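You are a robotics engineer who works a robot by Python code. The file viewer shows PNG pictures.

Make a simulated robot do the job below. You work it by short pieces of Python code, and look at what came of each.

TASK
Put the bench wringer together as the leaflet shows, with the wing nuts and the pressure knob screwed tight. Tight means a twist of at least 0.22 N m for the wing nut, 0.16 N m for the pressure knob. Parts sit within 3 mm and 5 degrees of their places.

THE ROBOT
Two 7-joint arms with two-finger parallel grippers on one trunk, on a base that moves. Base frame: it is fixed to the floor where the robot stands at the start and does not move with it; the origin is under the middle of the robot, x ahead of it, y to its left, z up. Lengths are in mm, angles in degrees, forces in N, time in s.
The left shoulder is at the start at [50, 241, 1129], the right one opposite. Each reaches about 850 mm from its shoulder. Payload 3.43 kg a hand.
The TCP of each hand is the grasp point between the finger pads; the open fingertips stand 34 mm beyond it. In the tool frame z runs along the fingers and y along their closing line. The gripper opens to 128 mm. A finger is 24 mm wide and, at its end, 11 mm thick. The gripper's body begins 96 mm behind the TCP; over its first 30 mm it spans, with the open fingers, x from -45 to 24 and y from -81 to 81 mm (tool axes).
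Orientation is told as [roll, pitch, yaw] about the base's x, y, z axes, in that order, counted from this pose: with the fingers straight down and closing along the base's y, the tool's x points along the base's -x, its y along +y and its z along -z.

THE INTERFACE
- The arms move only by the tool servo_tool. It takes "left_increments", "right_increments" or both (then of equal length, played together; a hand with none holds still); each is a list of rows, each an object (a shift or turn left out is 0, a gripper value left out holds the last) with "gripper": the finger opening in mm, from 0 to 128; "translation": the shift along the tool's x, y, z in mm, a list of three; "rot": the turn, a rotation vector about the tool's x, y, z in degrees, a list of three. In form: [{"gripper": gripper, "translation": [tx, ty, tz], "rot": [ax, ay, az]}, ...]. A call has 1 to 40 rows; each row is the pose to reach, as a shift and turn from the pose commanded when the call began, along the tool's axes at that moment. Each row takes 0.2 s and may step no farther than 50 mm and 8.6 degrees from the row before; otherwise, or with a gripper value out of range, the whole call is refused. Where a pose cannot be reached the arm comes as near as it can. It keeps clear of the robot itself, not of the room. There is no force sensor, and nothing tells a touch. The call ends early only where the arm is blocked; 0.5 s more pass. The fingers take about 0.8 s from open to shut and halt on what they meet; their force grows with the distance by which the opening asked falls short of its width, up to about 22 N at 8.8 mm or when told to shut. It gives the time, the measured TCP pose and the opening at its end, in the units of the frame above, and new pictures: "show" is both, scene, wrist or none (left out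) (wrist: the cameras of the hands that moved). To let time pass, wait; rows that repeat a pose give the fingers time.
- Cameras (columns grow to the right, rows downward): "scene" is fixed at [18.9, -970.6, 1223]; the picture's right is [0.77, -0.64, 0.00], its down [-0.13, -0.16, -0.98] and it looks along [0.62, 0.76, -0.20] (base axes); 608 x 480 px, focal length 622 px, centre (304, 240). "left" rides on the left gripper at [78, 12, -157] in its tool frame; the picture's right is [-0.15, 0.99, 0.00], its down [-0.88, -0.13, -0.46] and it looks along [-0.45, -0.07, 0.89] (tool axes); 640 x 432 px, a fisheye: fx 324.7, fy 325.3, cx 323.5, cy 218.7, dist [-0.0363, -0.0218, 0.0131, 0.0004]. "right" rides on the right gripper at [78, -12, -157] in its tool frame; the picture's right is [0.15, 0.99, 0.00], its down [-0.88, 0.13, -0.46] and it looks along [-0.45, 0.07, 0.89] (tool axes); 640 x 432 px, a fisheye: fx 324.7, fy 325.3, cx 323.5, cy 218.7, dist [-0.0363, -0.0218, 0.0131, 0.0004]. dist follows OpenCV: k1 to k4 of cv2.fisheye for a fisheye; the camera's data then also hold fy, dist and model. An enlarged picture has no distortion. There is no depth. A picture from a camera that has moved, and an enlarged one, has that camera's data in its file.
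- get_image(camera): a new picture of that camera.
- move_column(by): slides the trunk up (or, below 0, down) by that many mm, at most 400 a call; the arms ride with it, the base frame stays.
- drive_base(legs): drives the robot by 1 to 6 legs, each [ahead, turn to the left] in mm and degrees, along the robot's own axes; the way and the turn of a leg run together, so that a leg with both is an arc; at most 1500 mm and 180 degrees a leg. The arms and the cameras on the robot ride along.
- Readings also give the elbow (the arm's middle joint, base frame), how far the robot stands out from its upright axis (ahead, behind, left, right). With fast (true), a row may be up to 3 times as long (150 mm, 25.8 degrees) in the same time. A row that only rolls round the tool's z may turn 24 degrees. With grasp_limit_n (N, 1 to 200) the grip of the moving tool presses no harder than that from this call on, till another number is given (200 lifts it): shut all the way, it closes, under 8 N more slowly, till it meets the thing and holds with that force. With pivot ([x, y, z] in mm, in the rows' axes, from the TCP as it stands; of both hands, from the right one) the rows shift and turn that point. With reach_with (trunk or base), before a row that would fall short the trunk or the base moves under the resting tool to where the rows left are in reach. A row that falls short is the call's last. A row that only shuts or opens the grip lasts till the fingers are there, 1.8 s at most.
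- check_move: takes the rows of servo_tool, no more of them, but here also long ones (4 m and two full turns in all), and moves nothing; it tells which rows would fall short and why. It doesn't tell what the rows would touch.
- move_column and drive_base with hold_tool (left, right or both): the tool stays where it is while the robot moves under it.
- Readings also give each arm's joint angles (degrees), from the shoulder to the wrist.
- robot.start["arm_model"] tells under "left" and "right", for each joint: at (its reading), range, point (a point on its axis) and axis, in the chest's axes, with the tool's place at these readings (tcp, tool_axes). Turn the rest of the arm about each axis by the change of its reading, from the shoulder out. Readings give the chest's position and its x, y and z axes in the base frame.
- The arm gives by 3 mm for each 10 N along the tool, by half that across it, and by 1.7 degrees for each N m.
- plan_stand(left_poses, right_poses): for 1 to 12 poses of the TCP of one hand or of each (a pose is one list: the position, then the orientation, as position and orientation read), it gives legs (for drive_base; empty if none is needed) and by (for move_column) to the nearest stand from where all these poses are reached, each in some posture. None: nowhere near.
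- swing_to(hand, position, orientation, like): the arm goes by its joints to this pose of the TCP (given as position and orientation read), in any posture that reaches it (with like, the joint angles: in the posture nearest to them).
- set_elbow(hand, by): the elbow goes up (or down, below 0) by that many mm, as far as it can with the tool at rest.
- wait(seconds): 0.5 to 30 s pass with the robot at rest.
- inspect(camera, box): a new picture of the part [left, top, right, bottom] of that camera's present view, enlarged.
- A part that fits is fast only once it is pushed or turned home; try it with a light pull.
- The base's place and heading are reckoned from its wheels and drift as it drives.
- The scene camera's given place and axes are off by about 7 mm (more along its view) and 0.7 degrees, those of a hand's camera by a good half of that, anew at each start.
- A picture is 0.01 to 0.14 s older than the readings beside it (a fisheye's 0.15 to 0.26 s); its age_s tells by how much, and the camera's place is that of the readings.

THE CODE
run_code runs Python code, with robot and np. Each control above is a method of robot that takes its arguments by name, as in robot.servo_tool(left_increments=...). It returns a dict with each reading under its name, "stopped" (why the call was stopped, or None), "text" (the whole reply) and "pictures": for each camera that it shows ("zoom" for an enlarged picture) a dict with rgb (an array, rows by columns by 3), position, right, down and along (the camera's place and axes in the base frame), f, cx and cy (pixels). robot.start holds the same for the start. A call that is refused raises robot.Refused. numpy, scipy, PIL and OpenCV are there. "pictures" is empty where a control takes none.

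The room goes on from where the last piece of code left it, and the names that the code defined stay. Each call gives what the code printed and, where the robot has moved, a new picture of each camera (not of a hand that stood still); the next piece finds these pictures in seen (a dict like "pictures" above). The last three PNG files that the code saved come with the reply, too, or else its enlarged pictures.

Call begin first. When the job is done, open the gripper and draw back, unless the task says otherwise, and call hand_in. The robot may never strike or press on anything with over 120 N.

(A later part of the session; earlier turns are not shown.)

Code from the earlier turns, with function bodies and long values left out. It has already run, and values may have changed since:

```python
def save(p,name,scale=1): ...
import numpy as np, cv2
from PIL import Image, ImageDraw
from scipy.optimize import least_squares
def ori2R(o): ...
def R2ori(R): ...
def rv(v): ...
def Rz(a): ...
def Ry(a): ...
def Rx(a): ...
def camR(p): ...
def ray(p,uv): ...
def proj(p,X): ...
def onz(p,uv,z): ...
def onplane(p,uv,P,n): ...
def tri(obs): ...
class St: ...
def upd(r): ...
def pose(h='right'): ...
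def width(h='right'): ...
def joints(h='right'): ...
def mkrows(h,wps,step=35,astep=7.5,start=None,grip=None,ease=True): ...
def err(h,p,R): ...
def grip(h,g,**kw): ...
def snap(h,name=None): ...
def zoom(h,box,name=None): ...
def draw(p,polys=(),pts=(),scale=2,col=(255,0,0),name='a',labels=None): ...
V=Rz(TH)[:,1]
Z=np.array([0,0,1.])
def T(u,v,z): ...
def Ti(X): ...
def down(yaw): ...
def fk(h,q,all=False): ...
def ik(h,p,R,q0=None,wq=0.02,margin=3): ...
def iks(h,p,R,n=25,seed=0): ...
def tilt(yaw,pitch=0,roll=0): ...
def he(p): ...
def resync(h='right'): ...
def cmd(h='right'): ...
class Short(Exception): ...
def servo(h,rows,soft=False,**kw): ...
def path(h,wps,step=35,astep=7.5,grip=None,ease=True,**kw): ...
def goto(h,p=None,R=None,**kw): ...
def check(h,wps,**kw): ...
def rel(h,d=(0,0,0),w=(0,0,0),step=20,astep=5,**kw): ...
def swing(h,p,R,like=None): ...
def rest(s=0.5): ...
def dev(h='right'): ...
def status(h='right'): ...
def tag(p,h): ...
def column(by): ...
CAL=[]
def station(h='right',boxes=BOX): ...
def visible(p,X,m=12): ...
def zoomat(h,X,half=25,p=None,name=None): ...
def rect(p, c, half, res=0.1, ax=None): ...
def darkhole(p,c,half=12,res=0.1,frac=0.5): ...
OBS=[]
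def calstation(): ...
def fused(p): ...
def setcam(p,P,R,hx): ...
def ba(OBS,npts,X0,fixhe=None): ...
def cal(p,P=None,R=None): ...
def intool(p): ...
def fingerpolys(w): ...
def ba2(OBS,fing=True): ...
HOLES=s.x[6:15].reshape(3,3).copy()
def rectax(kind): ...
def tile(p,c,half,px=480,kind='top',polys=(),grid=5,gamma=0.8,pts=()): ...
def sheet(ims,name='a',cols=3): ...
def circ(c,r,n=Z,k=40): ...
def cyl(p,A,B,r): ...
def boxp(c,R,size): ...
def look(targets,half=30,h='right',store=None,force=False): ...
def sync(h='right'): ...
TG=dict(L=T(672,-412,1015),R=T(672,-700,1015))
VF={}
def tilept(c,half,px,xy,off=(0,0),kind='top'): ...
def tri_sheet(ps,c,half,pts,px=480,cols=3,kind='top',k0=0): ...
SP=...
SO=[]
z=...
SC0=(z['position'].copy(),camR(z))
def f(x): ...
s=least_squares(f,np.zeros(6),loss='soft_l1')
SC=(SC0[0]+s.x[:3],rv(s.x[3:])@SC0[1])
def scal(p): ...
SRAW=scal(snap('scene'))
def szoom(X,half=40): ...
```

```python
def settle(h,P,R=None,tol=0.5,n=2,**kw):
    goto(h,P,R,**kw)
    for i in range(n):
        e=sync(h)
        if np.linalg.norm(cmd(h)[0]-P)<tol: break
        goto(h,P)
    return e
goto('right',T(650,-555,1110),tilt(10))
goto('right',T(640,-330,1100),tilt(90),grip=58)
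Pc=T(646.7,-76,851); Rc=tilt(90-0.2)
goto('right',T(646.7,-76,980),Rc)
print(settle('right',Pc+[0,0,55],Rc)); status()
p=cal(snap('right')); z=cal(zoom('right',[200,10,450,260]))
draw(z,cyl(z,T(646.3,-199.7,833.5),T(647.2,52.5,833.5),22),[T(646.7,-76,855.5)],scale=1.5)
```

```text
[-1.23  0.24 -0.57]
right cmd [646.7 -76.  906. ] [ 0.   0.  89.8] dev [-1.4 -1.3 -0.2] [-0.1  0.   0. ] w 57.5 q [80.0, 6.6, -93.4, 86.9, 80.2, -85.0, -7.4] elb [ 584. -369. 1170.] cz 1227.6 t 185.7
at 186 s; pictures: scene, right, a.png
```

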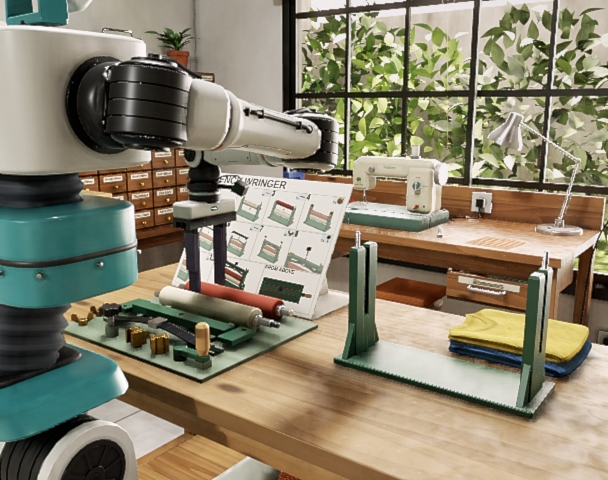

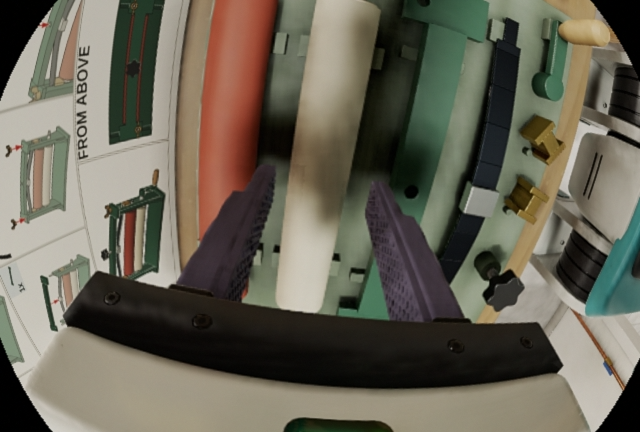

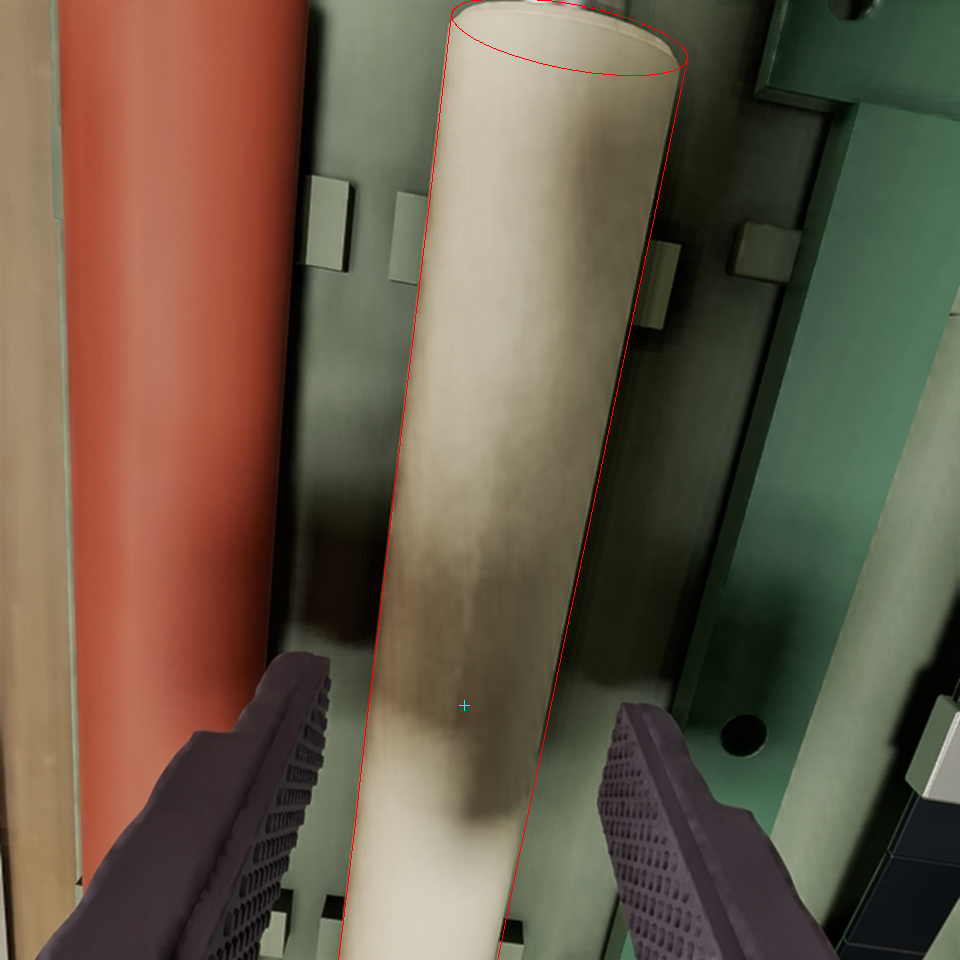

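```python
goto('right',Pc,step=15); rest(0.5); status()
pa=snap('right'); print(Ti(fused(pa)[0]))
print(grip('right',0,grasp_limit_n=200)); rest(0.5); status()
pg=snap('right'); Pg,Rg=fused(pg); print(Ti(Pg))
rel('right',[0,0,12],step=4); rest(0.5); status()
rel('right',[0,0,48],step=15); rest(0.5); status()
Pn,Rn=fused(snap('right'))
def held(X,Pg,Rg,Pn,Rn): return Pn+Rn@(Rg.T@(X-Pg))
def roller(p,A,B,cream=True):
    n=(B-A)/np.linalg.norm(B-A); c=(A+B)/2   # A right, B left
    out=cyl(p,c-126*n,c+126*n,22)+cyl(p,c-136*n,c+136*n,11)[:2]+cyl(p,c+136*n,c+158.2*n,7)
    out+=cyl(p,c-136*n,c-(165.8 if cream else 158.2)*n,7)
    if cream: out+=cyl(p,c-165.8*n,c-183*n,5.5)
    return out
A0,B0=T(646.3,-209.8,833.5),T(647.2,62.3,833.5)
A,B=held(A0,Pg,Rg,Pn,Rn),held(B0,Pg,Rg,Pn,Rn); print(Ti(A),Ti(B))
for X,n in ((A,'a'),(B,'b')):
    z=szoom(X,55); draw(z,roller(z,A,B),scale=1.5,name=n)
```

```text
right cmd [646.7 -76.  851. ] [ 0.   0.  89.8] dev [ 1.1 -0.3  0.6] [-0.1  0.   0. ] w 57.5 q [74.9, 5.4, -97.3, 82.5, 75.9, -79.6, -9.1] elb [ 584. -364. 1147.] cz 1230.4 t 187.7
[647.34 -74.71 851.53]
43.7
right cmd [646.7 -76.  851. ] [ 0.   0.  89.8] dev [ 0.1 -0.1  1.1] [-0.  -0.2 -0. ] w 43.7 q [74.9, 5.4, -97.4, 82.6, 75.8, -79.6, -8.9] elb [ 581. -364. 1148.] cz 1230.5 t 189.3
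[647.13 -75.06 851.71]
right cmd [646.7 -76.  863. ] [ 0.   0.  89.8] dev [ 1.3 -0.5  0.4] [-0.  -0.1 -0. ] w 43.7 q [75.8, 5.7, -96.5, 83.5, 76.6, -80.8, -8.7] elb [ 582. -365. 1150.] cz 1230.4 t 191.2
right cmd [646.7 -76.  911. ] [ 0.   0.  89.8] dev [2.1 1.7 0.6] [0.  0.  0.1] w 43.7 q [79.8, 6.3, -92.7, 86.5, 79.9, -85.6, -7.6] elb [ 587. -369. 1174.] cz 1230.4 t 193.1
[ 647.78 -207.82  893.66] [648.58  64.28 894.1 ]
at 193 s; pictures: scene, right, a.png, b.png
```

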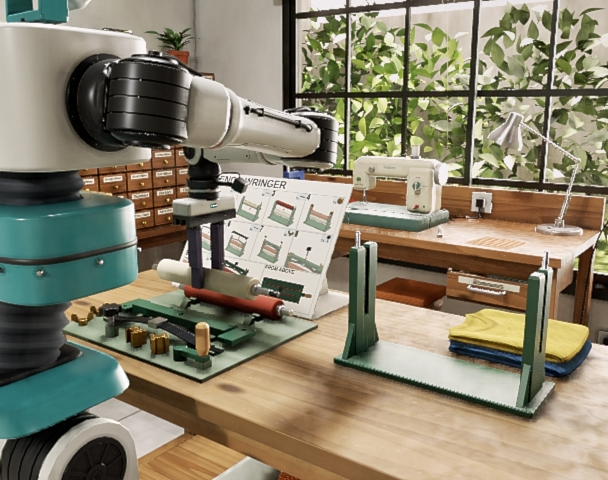

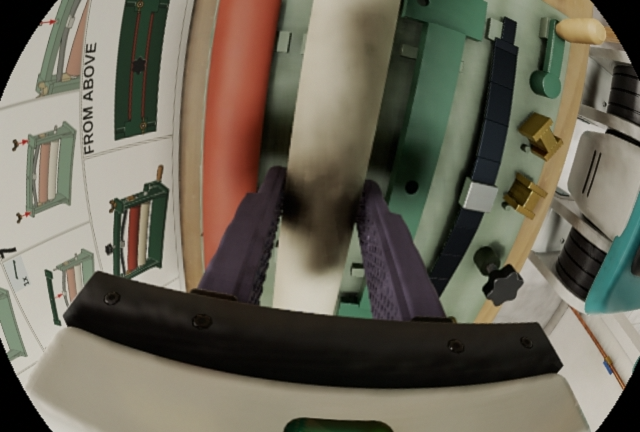

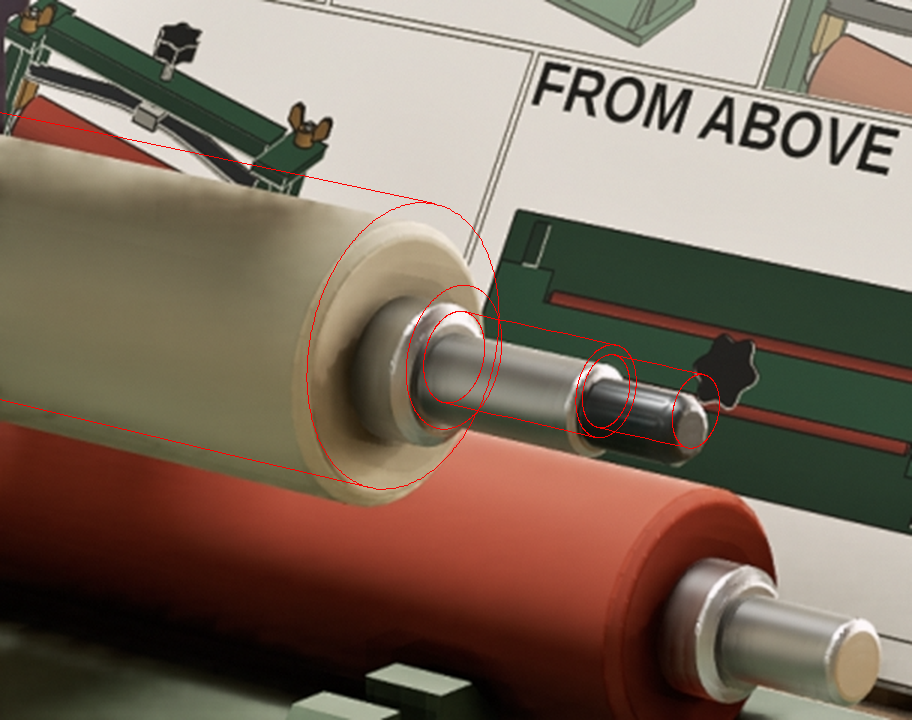

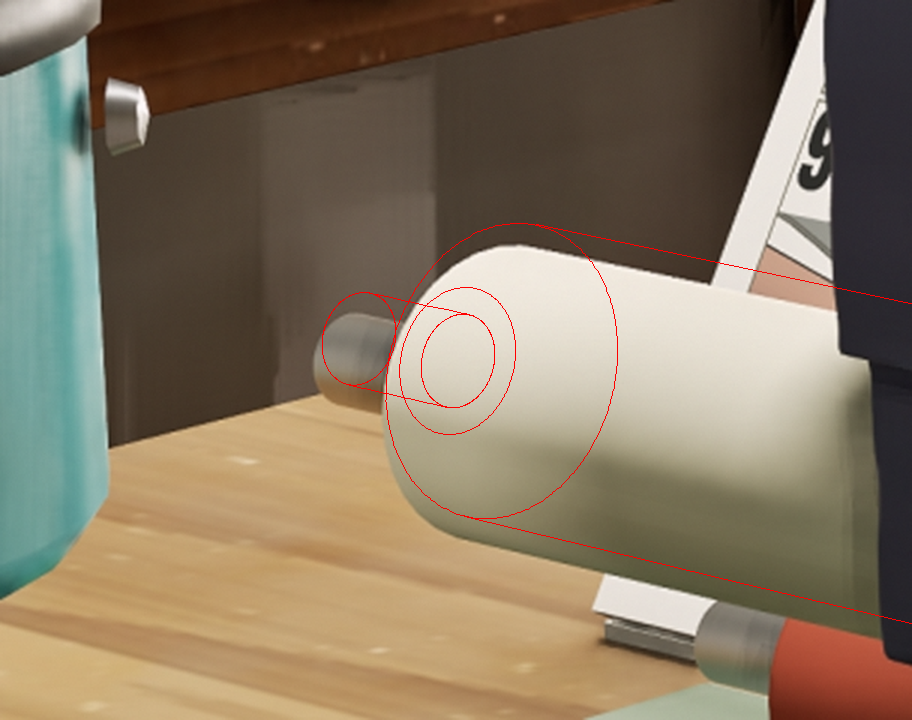

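```python
FEAT=cv2.SIFT_create(contrastThreshold=0.01)
p1=cal(snap('right'))
z1=cal(zoomat('right',HOLES[1],22,p1)); print('hole now',Ti(darkhole(z1,HOLES[1])[0]),darkhole(z1,HOLES[1])[1:],'ref',Ti(HOLES[1]))
z1=cal(zoomat('right',HOLES[0],22,p1)); print('hole now',Ti(darkhole(z1,HOLES[0])[0]),darkhole(z1,HOLES[0])[1:],'ref',Ti(HOLES[0]))
z2=intool(zoom('right',[240,60,420,240]))
At,Bt=Rg.T@(A0-Pg),Rg.T@(B0-Pg); print(At,Bt)
draw(z2,roller(z2,At,Bt),scale=1.5)
sheet([tile(cal(pg),T(480,-150,840),120,px=700),tile(p1,T(480,-150,840),120,px=700)],'b')
```

```text
hole now [576.74 -69.9  834.65] (np.float64(5.729577150679664), np.float64(0.04952450712432395)) ref [576.14 -70.68 834.65]
hole now [ 596.53 -215.76  828.52] (np.float64(4.81246462275561), np.float64(0.12320050241063996)) ref [ 595.69 -215.83  828.52]
[134.73   0.4   18.24] [-137.37    0.5    18.17]
at 193 s; pictures: a.png, b.png
```

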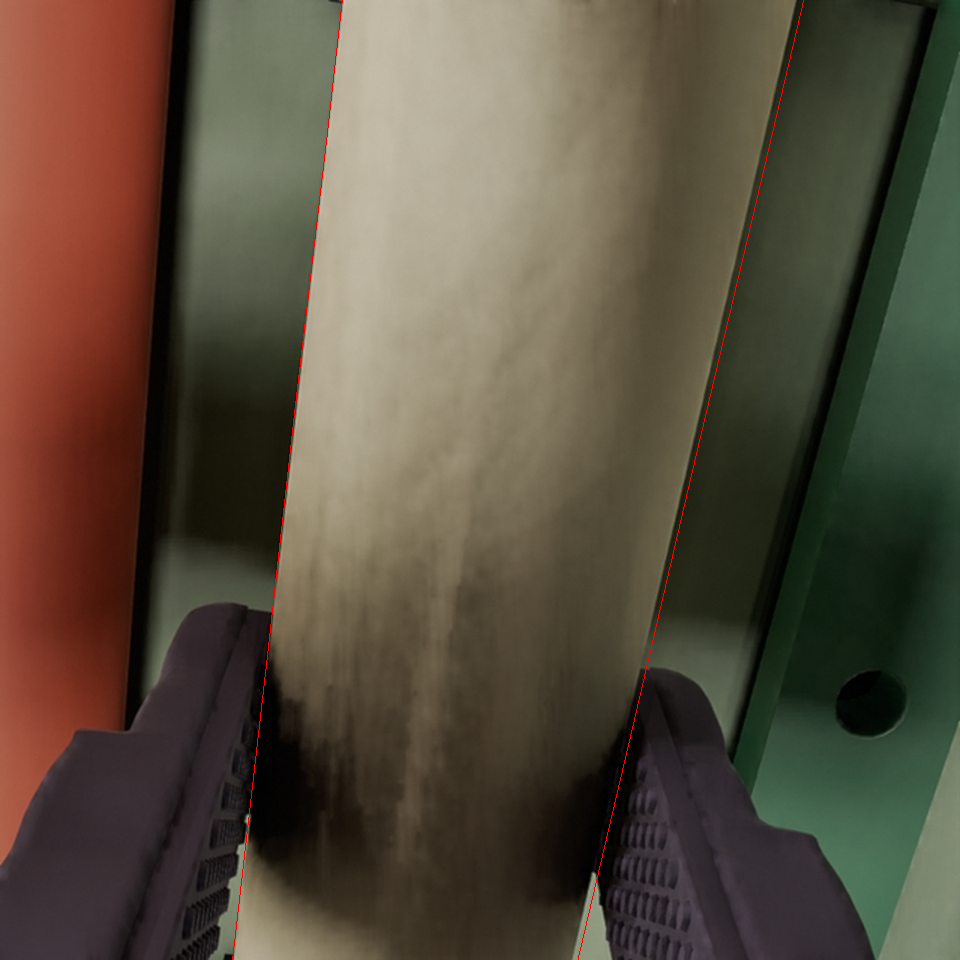

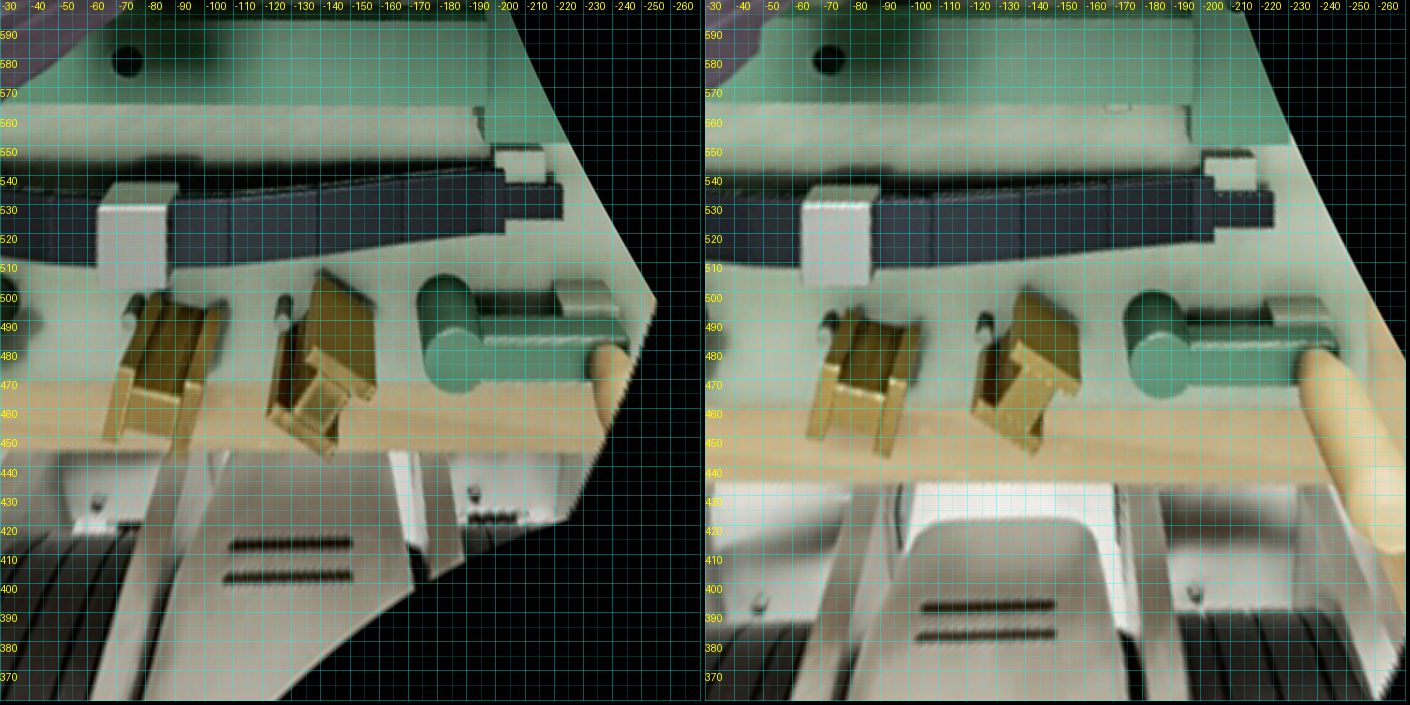

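```python
goto('right',T(650,-90,1090),step=25)
Pf=T(677.2,-562.8,1090); Rf=tilt(90.5)
goto('right',Pf,Rf,step=30)
print(settle('right',T(677.2,-562.8,1040),Rf,step=15)); rest(0.5); status()
Pn,Rn=fused(snap('right')); A,B=Pn+Rn@At,Pn+Rn@Bt; print(Ti(Pn),Ti(A),Ti(B))
for X,n in ((T(678,-706,1010),'a'),(T(675.5,-416,1010),'b')):
    z=szoom(X,45); draw(z,roller(z,A,B),[T(655.5,-416.5,1025.5),T(698.2,-706.5,1025)],scale=1.5,name=n)
```

```text
[-0.28  0.23 -0.77]
right cmd [ 677.2 -562.8 1040. ] [ 0.   0.  90.5] dev [ 0.2 -1.1 -0.9] [ 0.  -0.2  0. ] w 43.7 q [89.3, 74.2, -81.1, 93.9, 90.2, -98.0, -69.6] elb [ 392. -653. 1233.] cz 1232.7 t 204.2
[ 678.02 -563.33 1040.1 ] [ 678.96 -698.04 1021.71] [ 676.36 -425.95 1022.08]
at 204 s; pictures: scene, right, a.png, b.png
```

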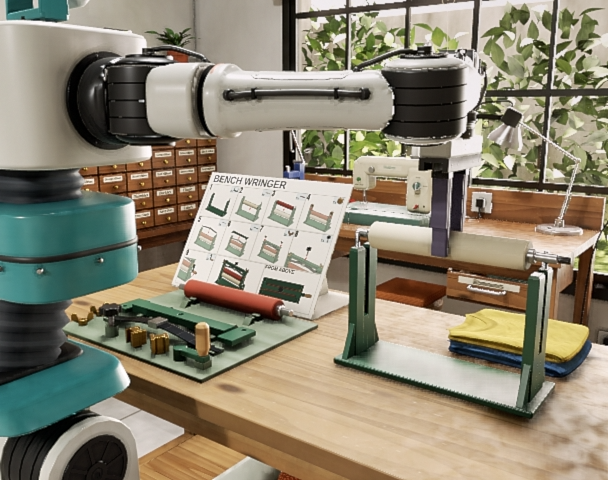

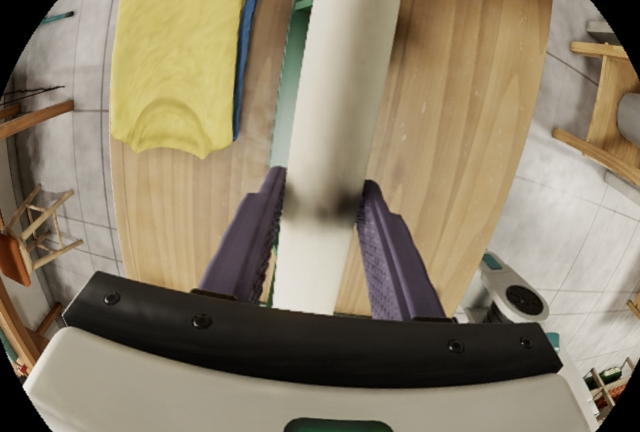

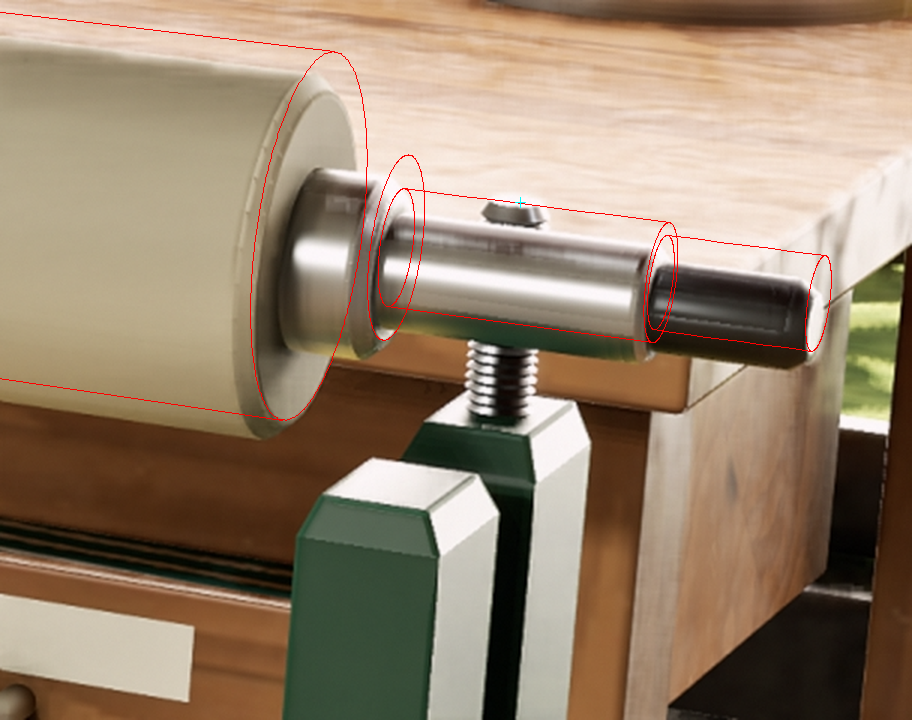

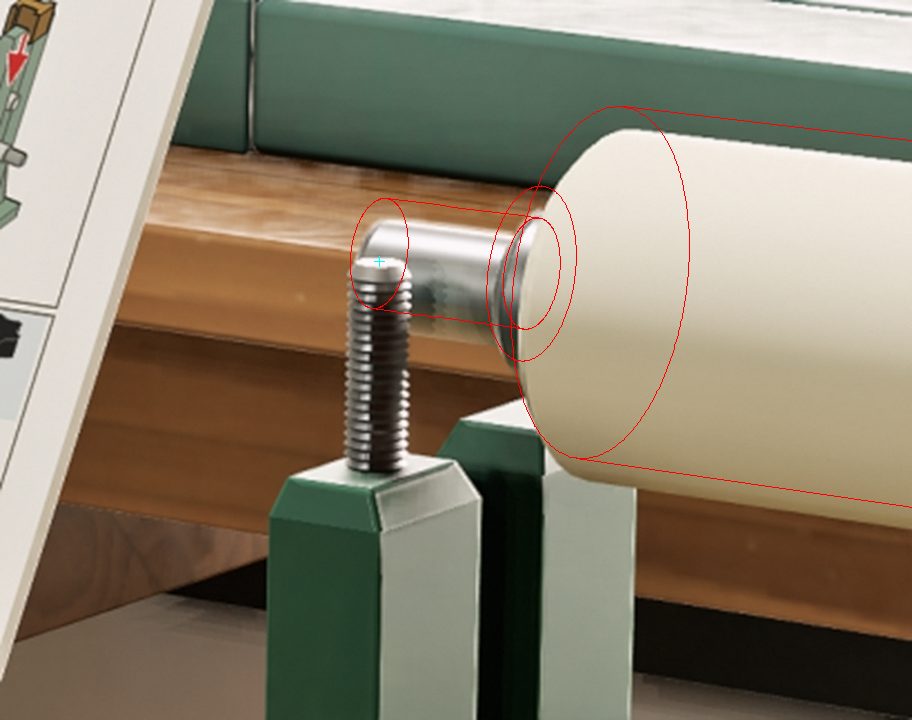

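```python
At=At+[0,0,2.7]; Bt=Bt+[0,0,2.7]
def showroller(cream=True,half=45):
    rest(0.5); status()
    Pn,Rn=fused(snap('right')); A,B=Pn+Rn@At,Pn+Rn@Bt; print(Ti(Pn),Ti(A),Ti(B))
    ims=[]
    for X,n in ((B,'b'),(A,'a')):
        z=szoom(X,half); draw(z,roller(z,A,B,cream),[T(655.5,-416.5,1025.5),T(698.2,-706.5,1025)],scale=1.1,name='t'); ims.append(np.array(Image.open('t.png')))
    import os; os.remove('t.png'); sheet(ims,'a')
rel('right',T(-0.4,0,-32),step=3); showroller()
```

```text
right cmd [ 676.8 -562.8 1008. ] [ 0.   0.  90.5] dev [ 1.7 -1.3  2.1] [ 0.1 -0.2  0.1] w 43.7 q [85.6, 74.7, -82.3, 94.5, 89.0, -93.4, -69.5] elb [ 387. -650. 1226.] cz 1232.7 t 207.6
[ 677.9  -563.02 1010.04] [ 678.87 -697.74  989.02] [ 676.16 -425.66  989.24]
at 208 s; pictures: scene, right, a.png
```

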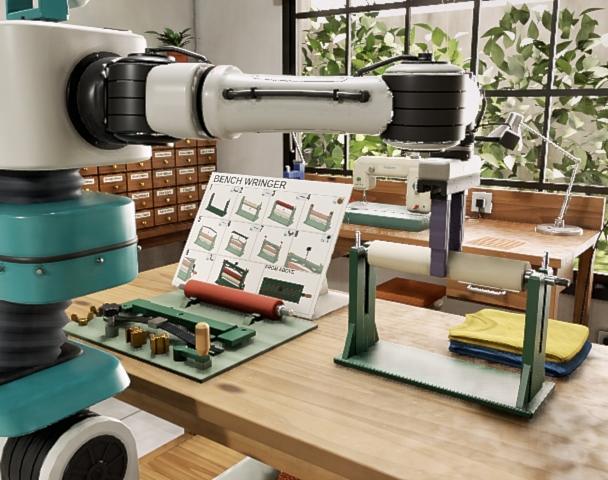

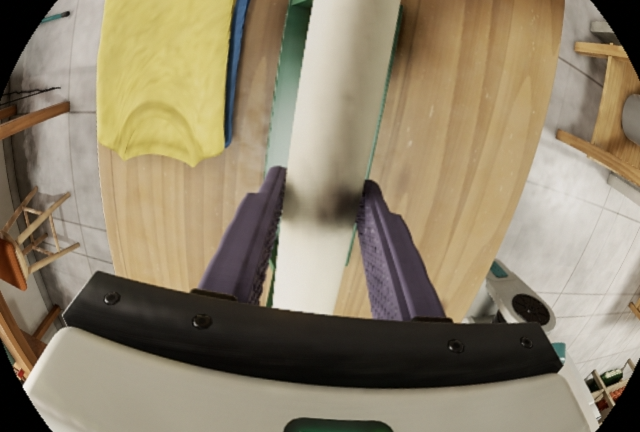

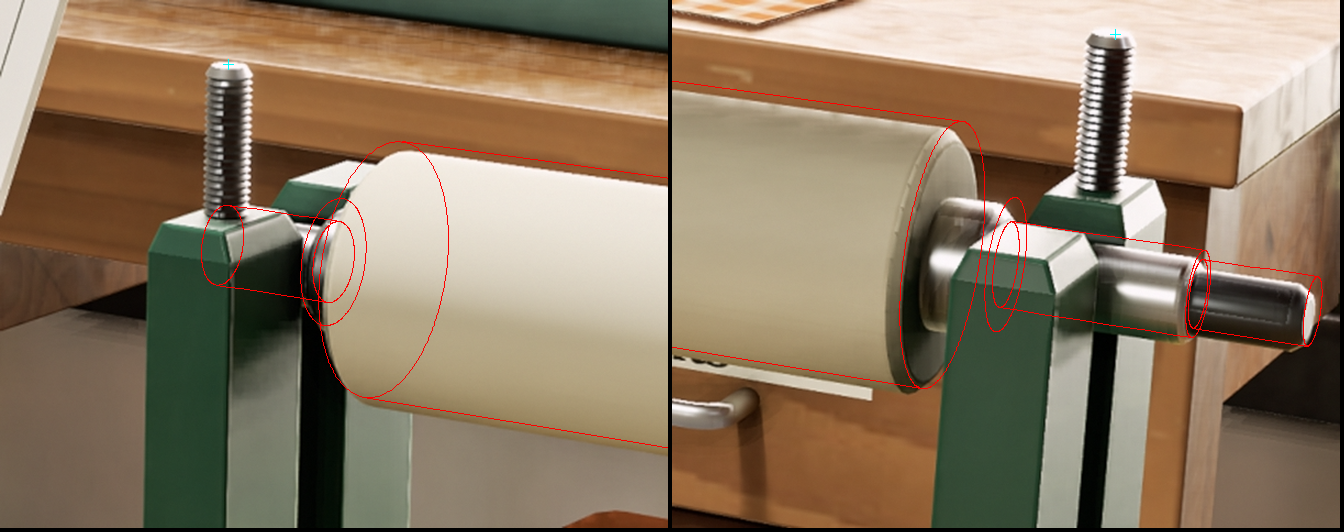

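```python
rel('right',T(-0.3,0,-94),step=8); showroller()
import shutil; shutil.copy('a.png','b.png')
rel('right',T(0,0,-12.5),step=2); showroller()
```

```text
right cmd [ 676.5 -562.8  914. ] [ 0.   0.  90.5] dev [ 2.4 -0.3  1.4] [ 0.1 -0.2  0.1] w 43.7 q [77.5, 73.4, -89.0, 92.6, 85.8, -78.9, -69.7] elb [ 391. -650. 1206.] cz 1232.7 t 211.1
[ 677.7  -562.06  915.19] [ 678.83 -696.77  894.16] [ 675.82 -424.69  894.4 ]
right cmd [ 676.5 -562.8  901.5] [ 0.   0.  90.5] dev [ 1.1 -2.4  3.5] [ 0.2 -0.2  0.1] w 43.7 q [76.3, 73.0, -89.3, 91.8, 85.6, -77.5, -70.0] elb [ 397. -648. 1208.] cz 1232.2 t 213.6
[ 677.27 -563.88  905.88] [ 678.43 -698.57  884.7 ] [ 675.33 -426.49  885.26]
at 214 s; pictures: scene, right, b.png, a.png
```

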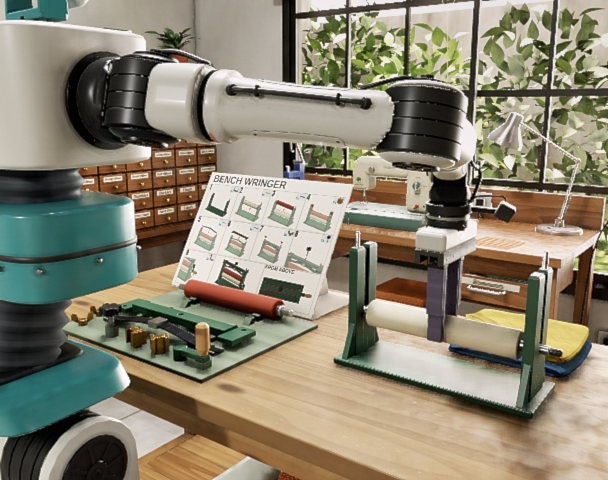

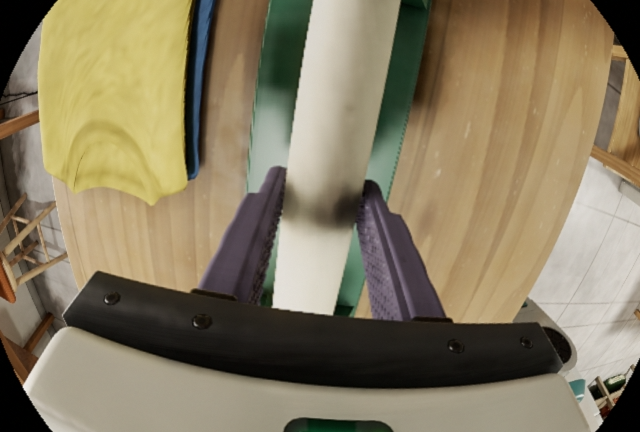

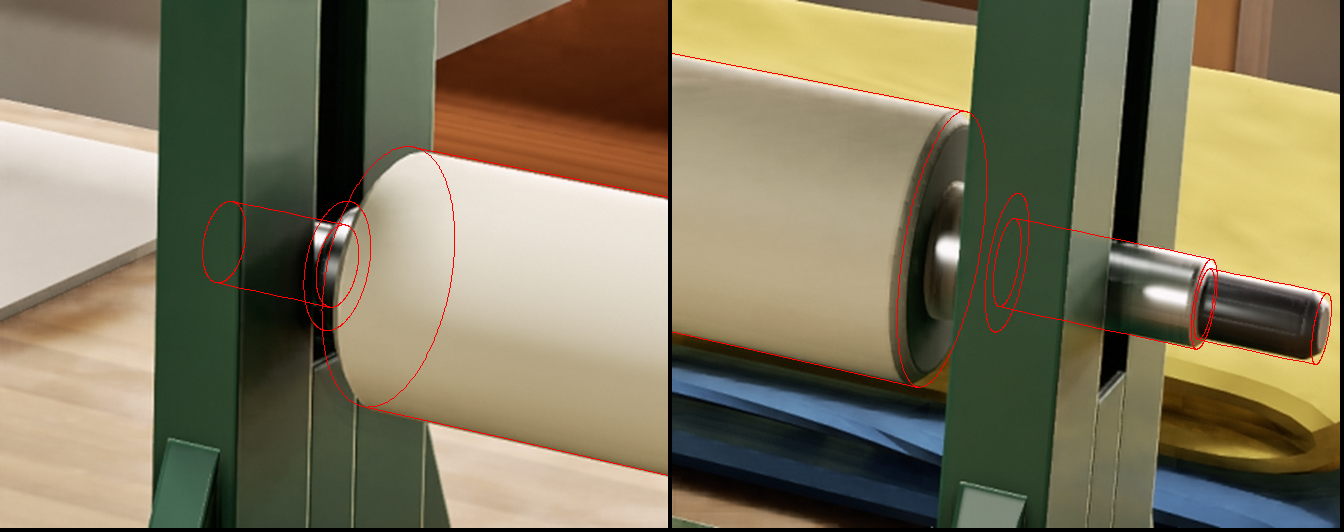

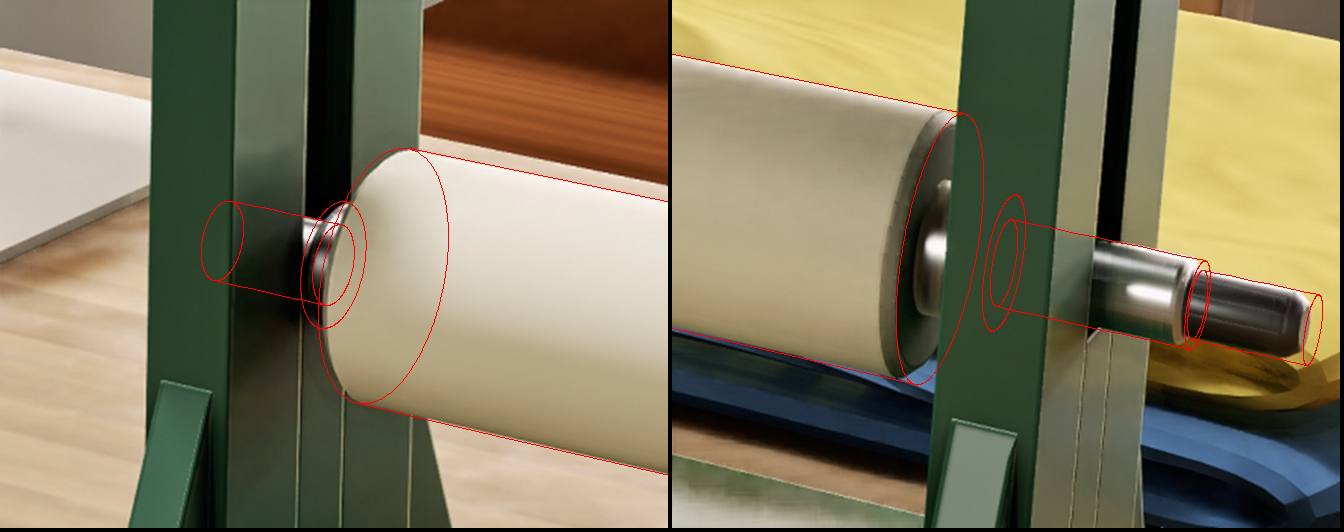

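```python
rel('right',[0,0,2.5]); grip('right',58); rest(0.5)
goto('right',T(677,-562,1100),step=30)
goto('right',T(690,-300,1090),tilt(90))
Pc=T(716.6,-74,851); Rc=tilt(90-0.2)
goto('right',T(712,-76,1000),Rc)
print(settle('right',Pc+[0,0,55],Rc,n=1)); status()
rest(0.5)
z=cal(zoom('right',[200,10,450,260]))
A0,B0=T(716.2,-209.8,833.5),T(717.1,62.3,833.5)
draw(z,roller(z,A0,B0,False),[T(716.6,-74,855.5)],scale=1.2)
```

```text
[-0.92 -1.94  0.72]
right cmd [716.6 -74.  906. ] [ 0.   0.  89.8] dev [ 0.4 -0.3 -0.2] [-0.1 -0.3  0.3] w 58.8 q [81.1, 1.6, -93.5, 67.7, 82.9, -83.3, -21.9] elb [ 585. -342. 1180.] cz 1228.7 t 224.9
at 225 s; pictures: scene, right, a.png
```

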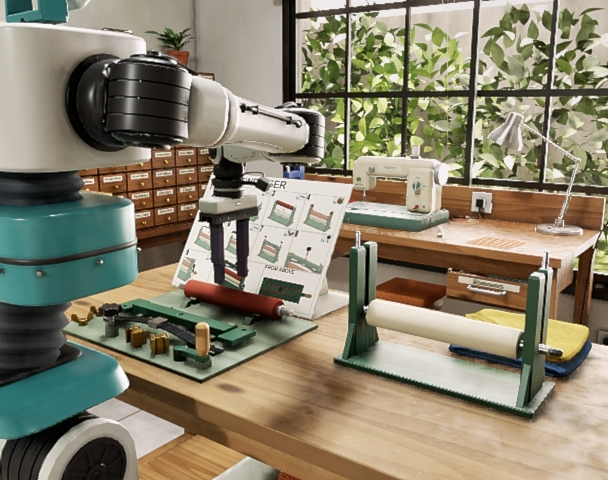

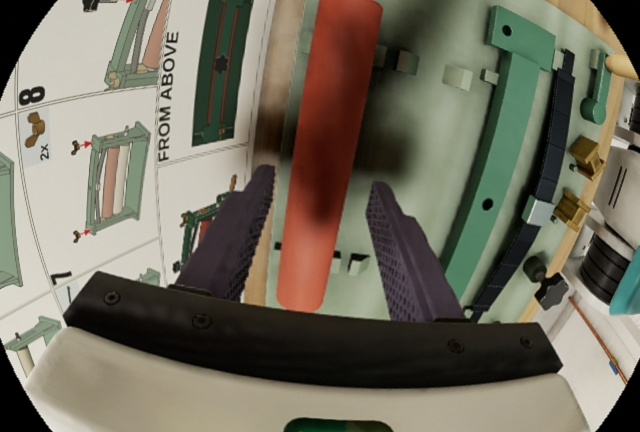

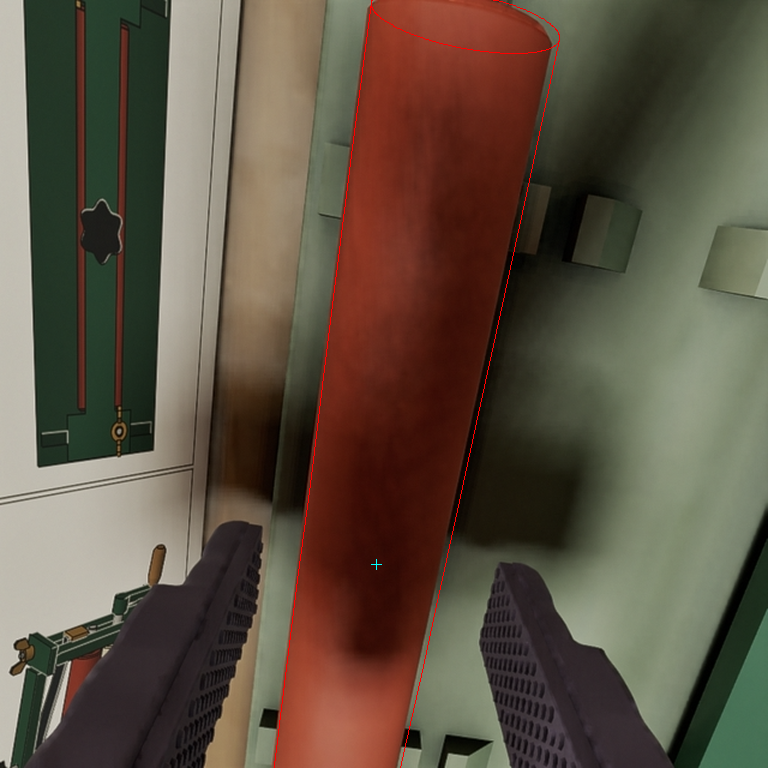

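```python
goto('right',Pc+T(0.5,0,0),step=15); rest(0.5); status()
pa=snap('right')
print(grip('right',0)); rest(0.5); status()
pg=snap('right'); Pg,Rg=fused(pg); Pg=(Pg+fused(pa)[0])/2; print(Ti(Pg))
At,Bt=Rg.T@(A0-Pg),Rg.T@(B0-Pg); print(At,Bt)
At[1]=Bt[1]=0.4; At[2]+=2.7; Bt[2]+=2.7
rel('right',[0,0,12],step=4); rel('right',[0,0,48],step=15); status()
goto('right',T(680,-90,1090),step=25)
xc=(At[0]+Bt[0])/2; Pf=T(676.6,-561.5+xc,1090)
goto('right',Pf,Rf,step=30)
print(settle('right',Pf-[0,0,50],Rf,step=15,n=1)); showroller(False)
```

```text
right cmd [717.1 -74.  851. ] [ 0.   0.  89.8] dev [ 0.5 -0.3 -1.5] [-0.1 -0.3  0.3] w 58.8 q [75.4, -0.3, -95.6, 62.3, 79.2, -78.5, -24.3] elb [ 578. -334. 1150.] cz 1228.7 t 227.6
43.6
right cmd [717.1 -74.  851. ] [ 0.   0.  89.8] dev [0.6 0.2 0.1] [-0.3  0.2 -0.2] w 43.6 q [75.3, -0.4, -95.4, 62.1, 79.5, -78.8, -24.1] elb [ 579. -334. 1150.] cz 1228.7 t 229.1
[718.57 -73.5  850.22]
[136.25   1.54  17.23] [-135.85    2.19   16.22]
right cmd [717.1 -74.  911. ] [ 0.   0.  89.8] dev [ 1.9 -0.4  0.5] [-0.2  0.2 -0.2] w 43.6 q [80.8, 1.3, -92.3, 67.1, 82.6, -84.4, -22.0] elb [ 587. -340. 1182.] cz 1230.3 t 232.5
[ 1.9   0.86 -0.66]
right cmd [ 676.6 -561.3 1040. ] [ 0.   0.  90.5] dev [ 0.6 -1.2 -0.6] [ 0.1  0.  -0.2] w 43.6 q [86.6, 73.9, -77.9, 93.8, 89.8, -98.9, -69.2] elb [ 393. -649. 1230.] cz 1232.0 t 242.0
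[ 677.51 -562.21 1040.17] [ 677.87 -698.38 1019.76] [ 676.34 -426.29 1021.73]
at 242 s; pictures: scene, right, a.png
```

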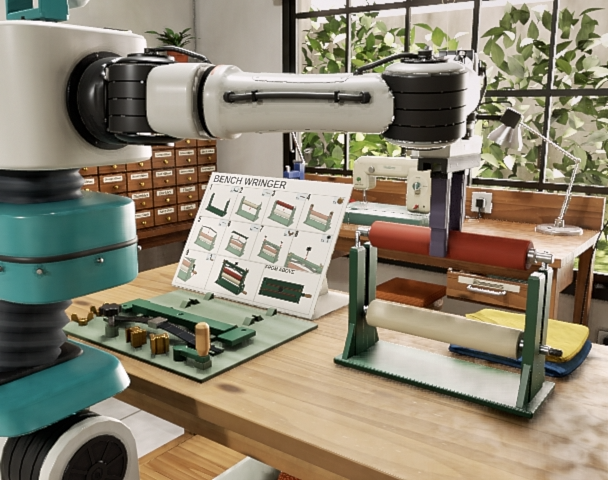

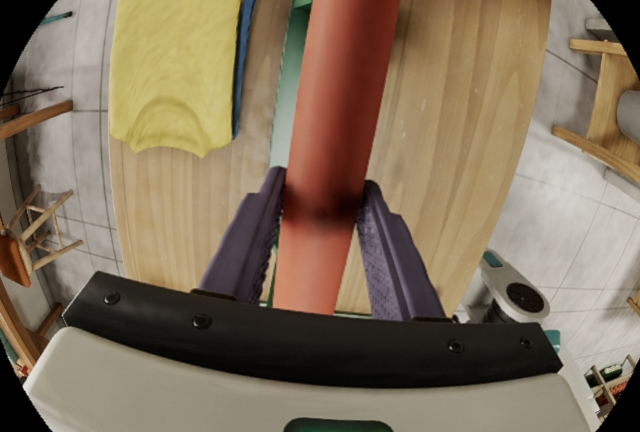

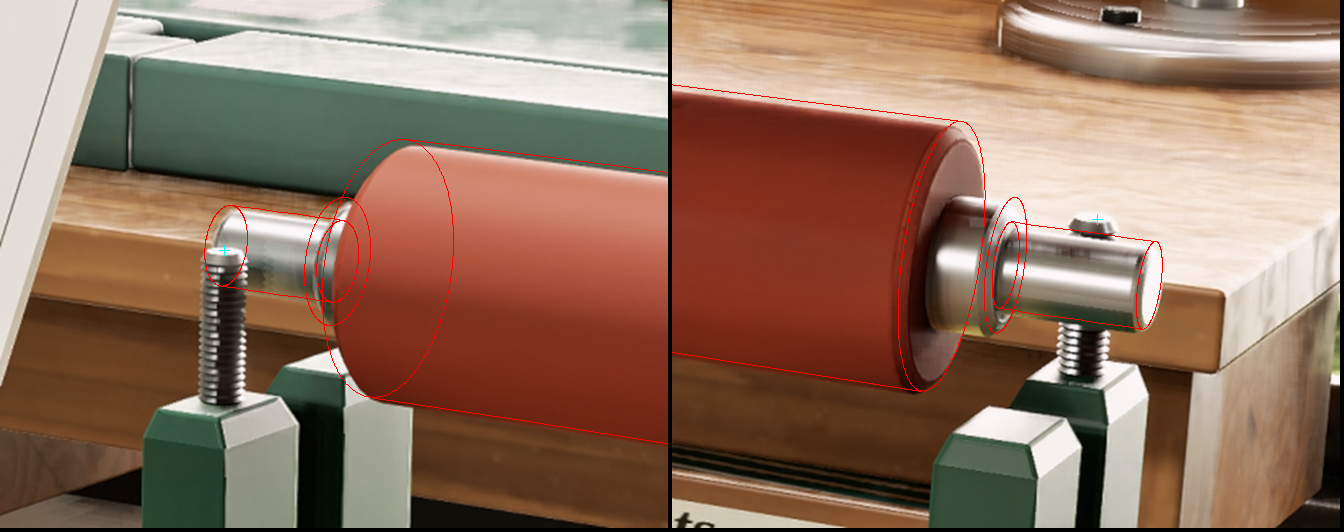

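```python
def descend(h,dz,inc=4,lim=3.0,step=2,d=None,verbose=True):
    # guarded move: stop when the hand lags the command along the move by more than lim
    d=-Z if d is None else np.array(d,float)/np.linalg.norm(d)
    def lag(): 
        return float((cmd(h)[0]-fused(snap(h))[0])@d)
    rest(0.5); l0=lag(); done=0; out=[]
    while done<dz-1e-6:
        s_=min(inc,dz-done); rel(h,d*s_,step=step,ease=False); done+=s_; l=lag()-l0; out.append((round(float(Ti(cmd(h)[0])@Ti(-d)),1),round(l,1)))
        if l>lim: break
    if verbose: print('l0',round(l0,1),out)
    return done>=dz-1e-6 and l<=lim
rel('right',T(0,0.8,0))
print(descend('right',36,inc=6,step=3))
print(descend('right',48,inc=12,step=6))
print(descend('right',12,inc=2,lim=3.5))
showroller(False)
```

```text
l0 1.8 [(1034.0, -0.7), (1028.0, -1.7), (1022.0, -0.9), (1016.0, -0.0), (1010.0, 0.1), (1004.0, 1.3)]
True
l0 3.1 [(992.0, -1.2), (980.0, -1.9), (968.0, -0.5), (956.0, -1.4)]
True
l0 2.1 [(954.0, 0.3), (952.0, -0.1), (950.0, -0.4), (948.0, 0.9), (946.0, 0.1), (944.0, 1.8)]
True
right cmd [ 676.6 -560.5  944. ] [ 0.   0.  90.5] dev [-0.3  0.   3.7] [-0.1 -0.  -0.2] w 43.6 q [78.8, 74.0, -84.8, 94.2, 86.4, -84.6, -68.8] elb [ 389. -652. 1214.] cz 1232.0 t 256.0
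[ 676.45 -560.    948.44] [ 676.95 -696.26  928.63] [ 675.18 -424.17  929.4 ]
at 256 s; pictures: scene, right, a.png
```

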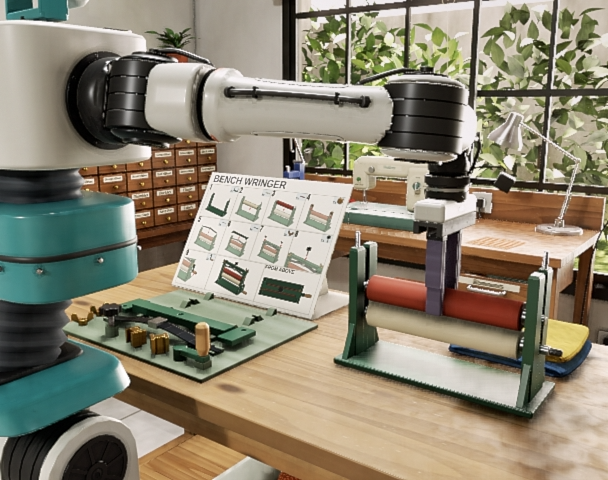

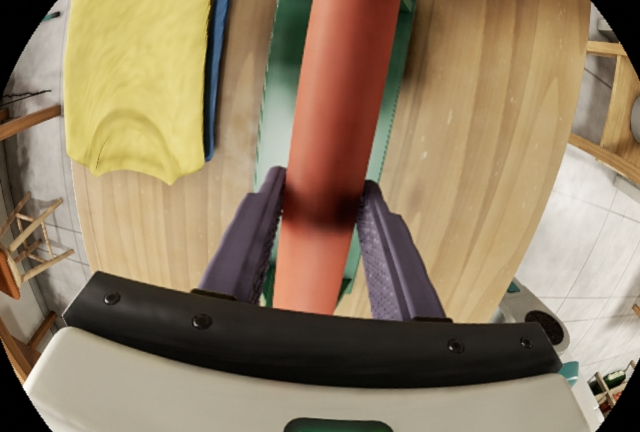

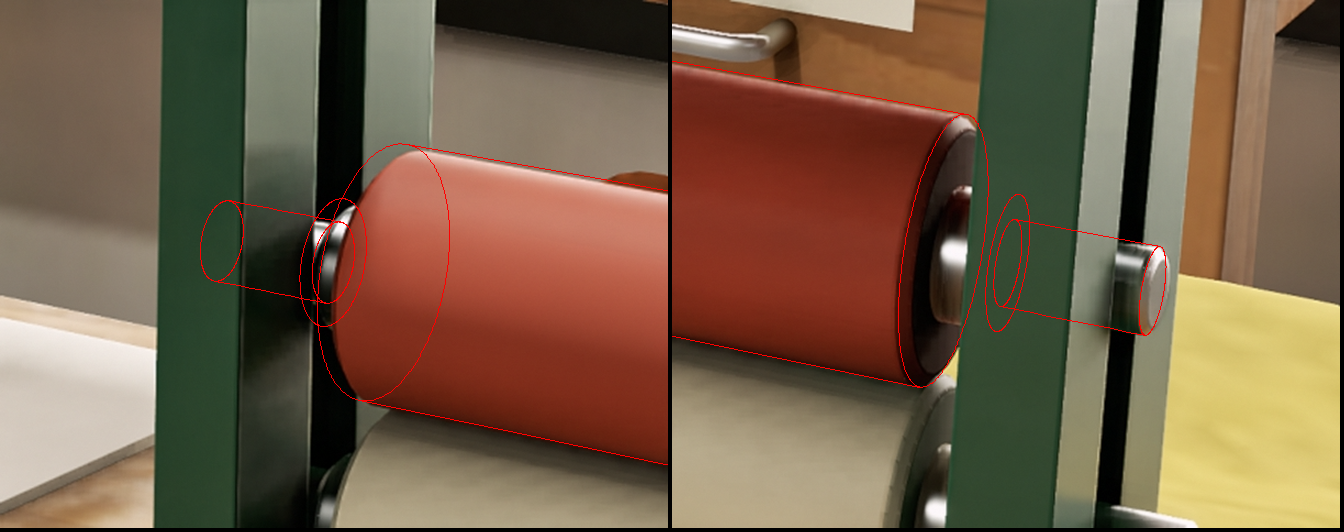

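```python
rel('right',[0,0,2.5]); grip('right',58); rest(0.5)
goto('right',T(677,-562,1100),step=30)
goto('right',T(600,-300,1080),tilt(45),grip=128)
TG=dict(b1=T(464,-135,838),b2=T(464,-82,838),sR=T(521,-212,818),sC=T(521,-73,838),sL=T(521,66,818),cr=T(474,-205,832))
VM={}
for P,R in [(T(545,-130,925),tilt(0)),(T(530,-80,925),tilt(0)),(T(480,-80,930),tilt(90)),(T(490,-150,935),tilt(90)),(T(500,-190,940),tilt(0))]:
    t=check('right',[(P,R)])
    if 'every' not in t: print(t); continue
    goto('right',P,R); o=look(TG,40,store=VM); status(); print(list(o))
sheet([tile(p,TG['b1'],30) for p in VM['b1']],'a')
sheet([tile(p,TG['b2'],30) for p in VM['b2']],'b')
```

```text
right cmd [ 545. -130.  925.] [-0.  0. -0.] dev [ 1.4 -2.  -0.3] [-0.2  0.2  0.2] w 128.0 q [80.5, 17.4, -94.7, 115.6, 78.7, -87.4, 100.0] elb [ 583. -430. 1180.] cz 1230.7 t 266.1
['b1', 'b2', 'sR', 'sC', 'sL', 'cr']
right cmd [530. -80. 925.] [ 0.  0. -0.] dev [-1.1 -2.8  1.7] [-0.2  0.1  0.2] w 128.0 q [80.3, 7.9, -94.8, 110.6, 78.9, -87.9, 104.5] elb [ 586. -377. 1178.] cz 1233.2 t 267.4
['b1', 'b2', 'sR', 'sC', 'sL', 'cr']
right cmd [480. -80. 930.] [ 0.  0. 90.] dev [-1.  -2.1  1.4] [ 0.1 -0.  -0.1] w 128.0 q [84.5, 4.5, -98.8, 117.8, 80.8, -84.5, 25.6] elb [ 591. -361. 1198.] cz 1233.2 t 271.1
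['b1', 'b2', 'sC', 'sL', 'cr']
right cmd [ 490. -150.  935.] [ 0.  0. 90.] dev [-0.9 -1.   1.4] [-0.  -0.  -0.2] w 128.0 q [86.5, 18.5, -100.1, 128.3, 80.4, -83.4, 22.1] elb [ 584. -433. 1208.] cz 1233.2 t 273.0
['b1', 'b2', 'sR', 'sC', 'cr']
right cmd [ 500. -190.  940.] [0. 0. 0.] dev [-0.6 -0.7  0. ] [-0.1 -0.   0.1] w 128.0 q [82.6, 28.4, -95.8, 132.7, 78.7, -87.6, 106.1] elb [ 563. -485. 1191.] cz 1232.9 t 276.6
['b1', 'b2', 'sR', 'sL', 'cr']
at 277 s; pictures: scene, right, a.png, b.png
```

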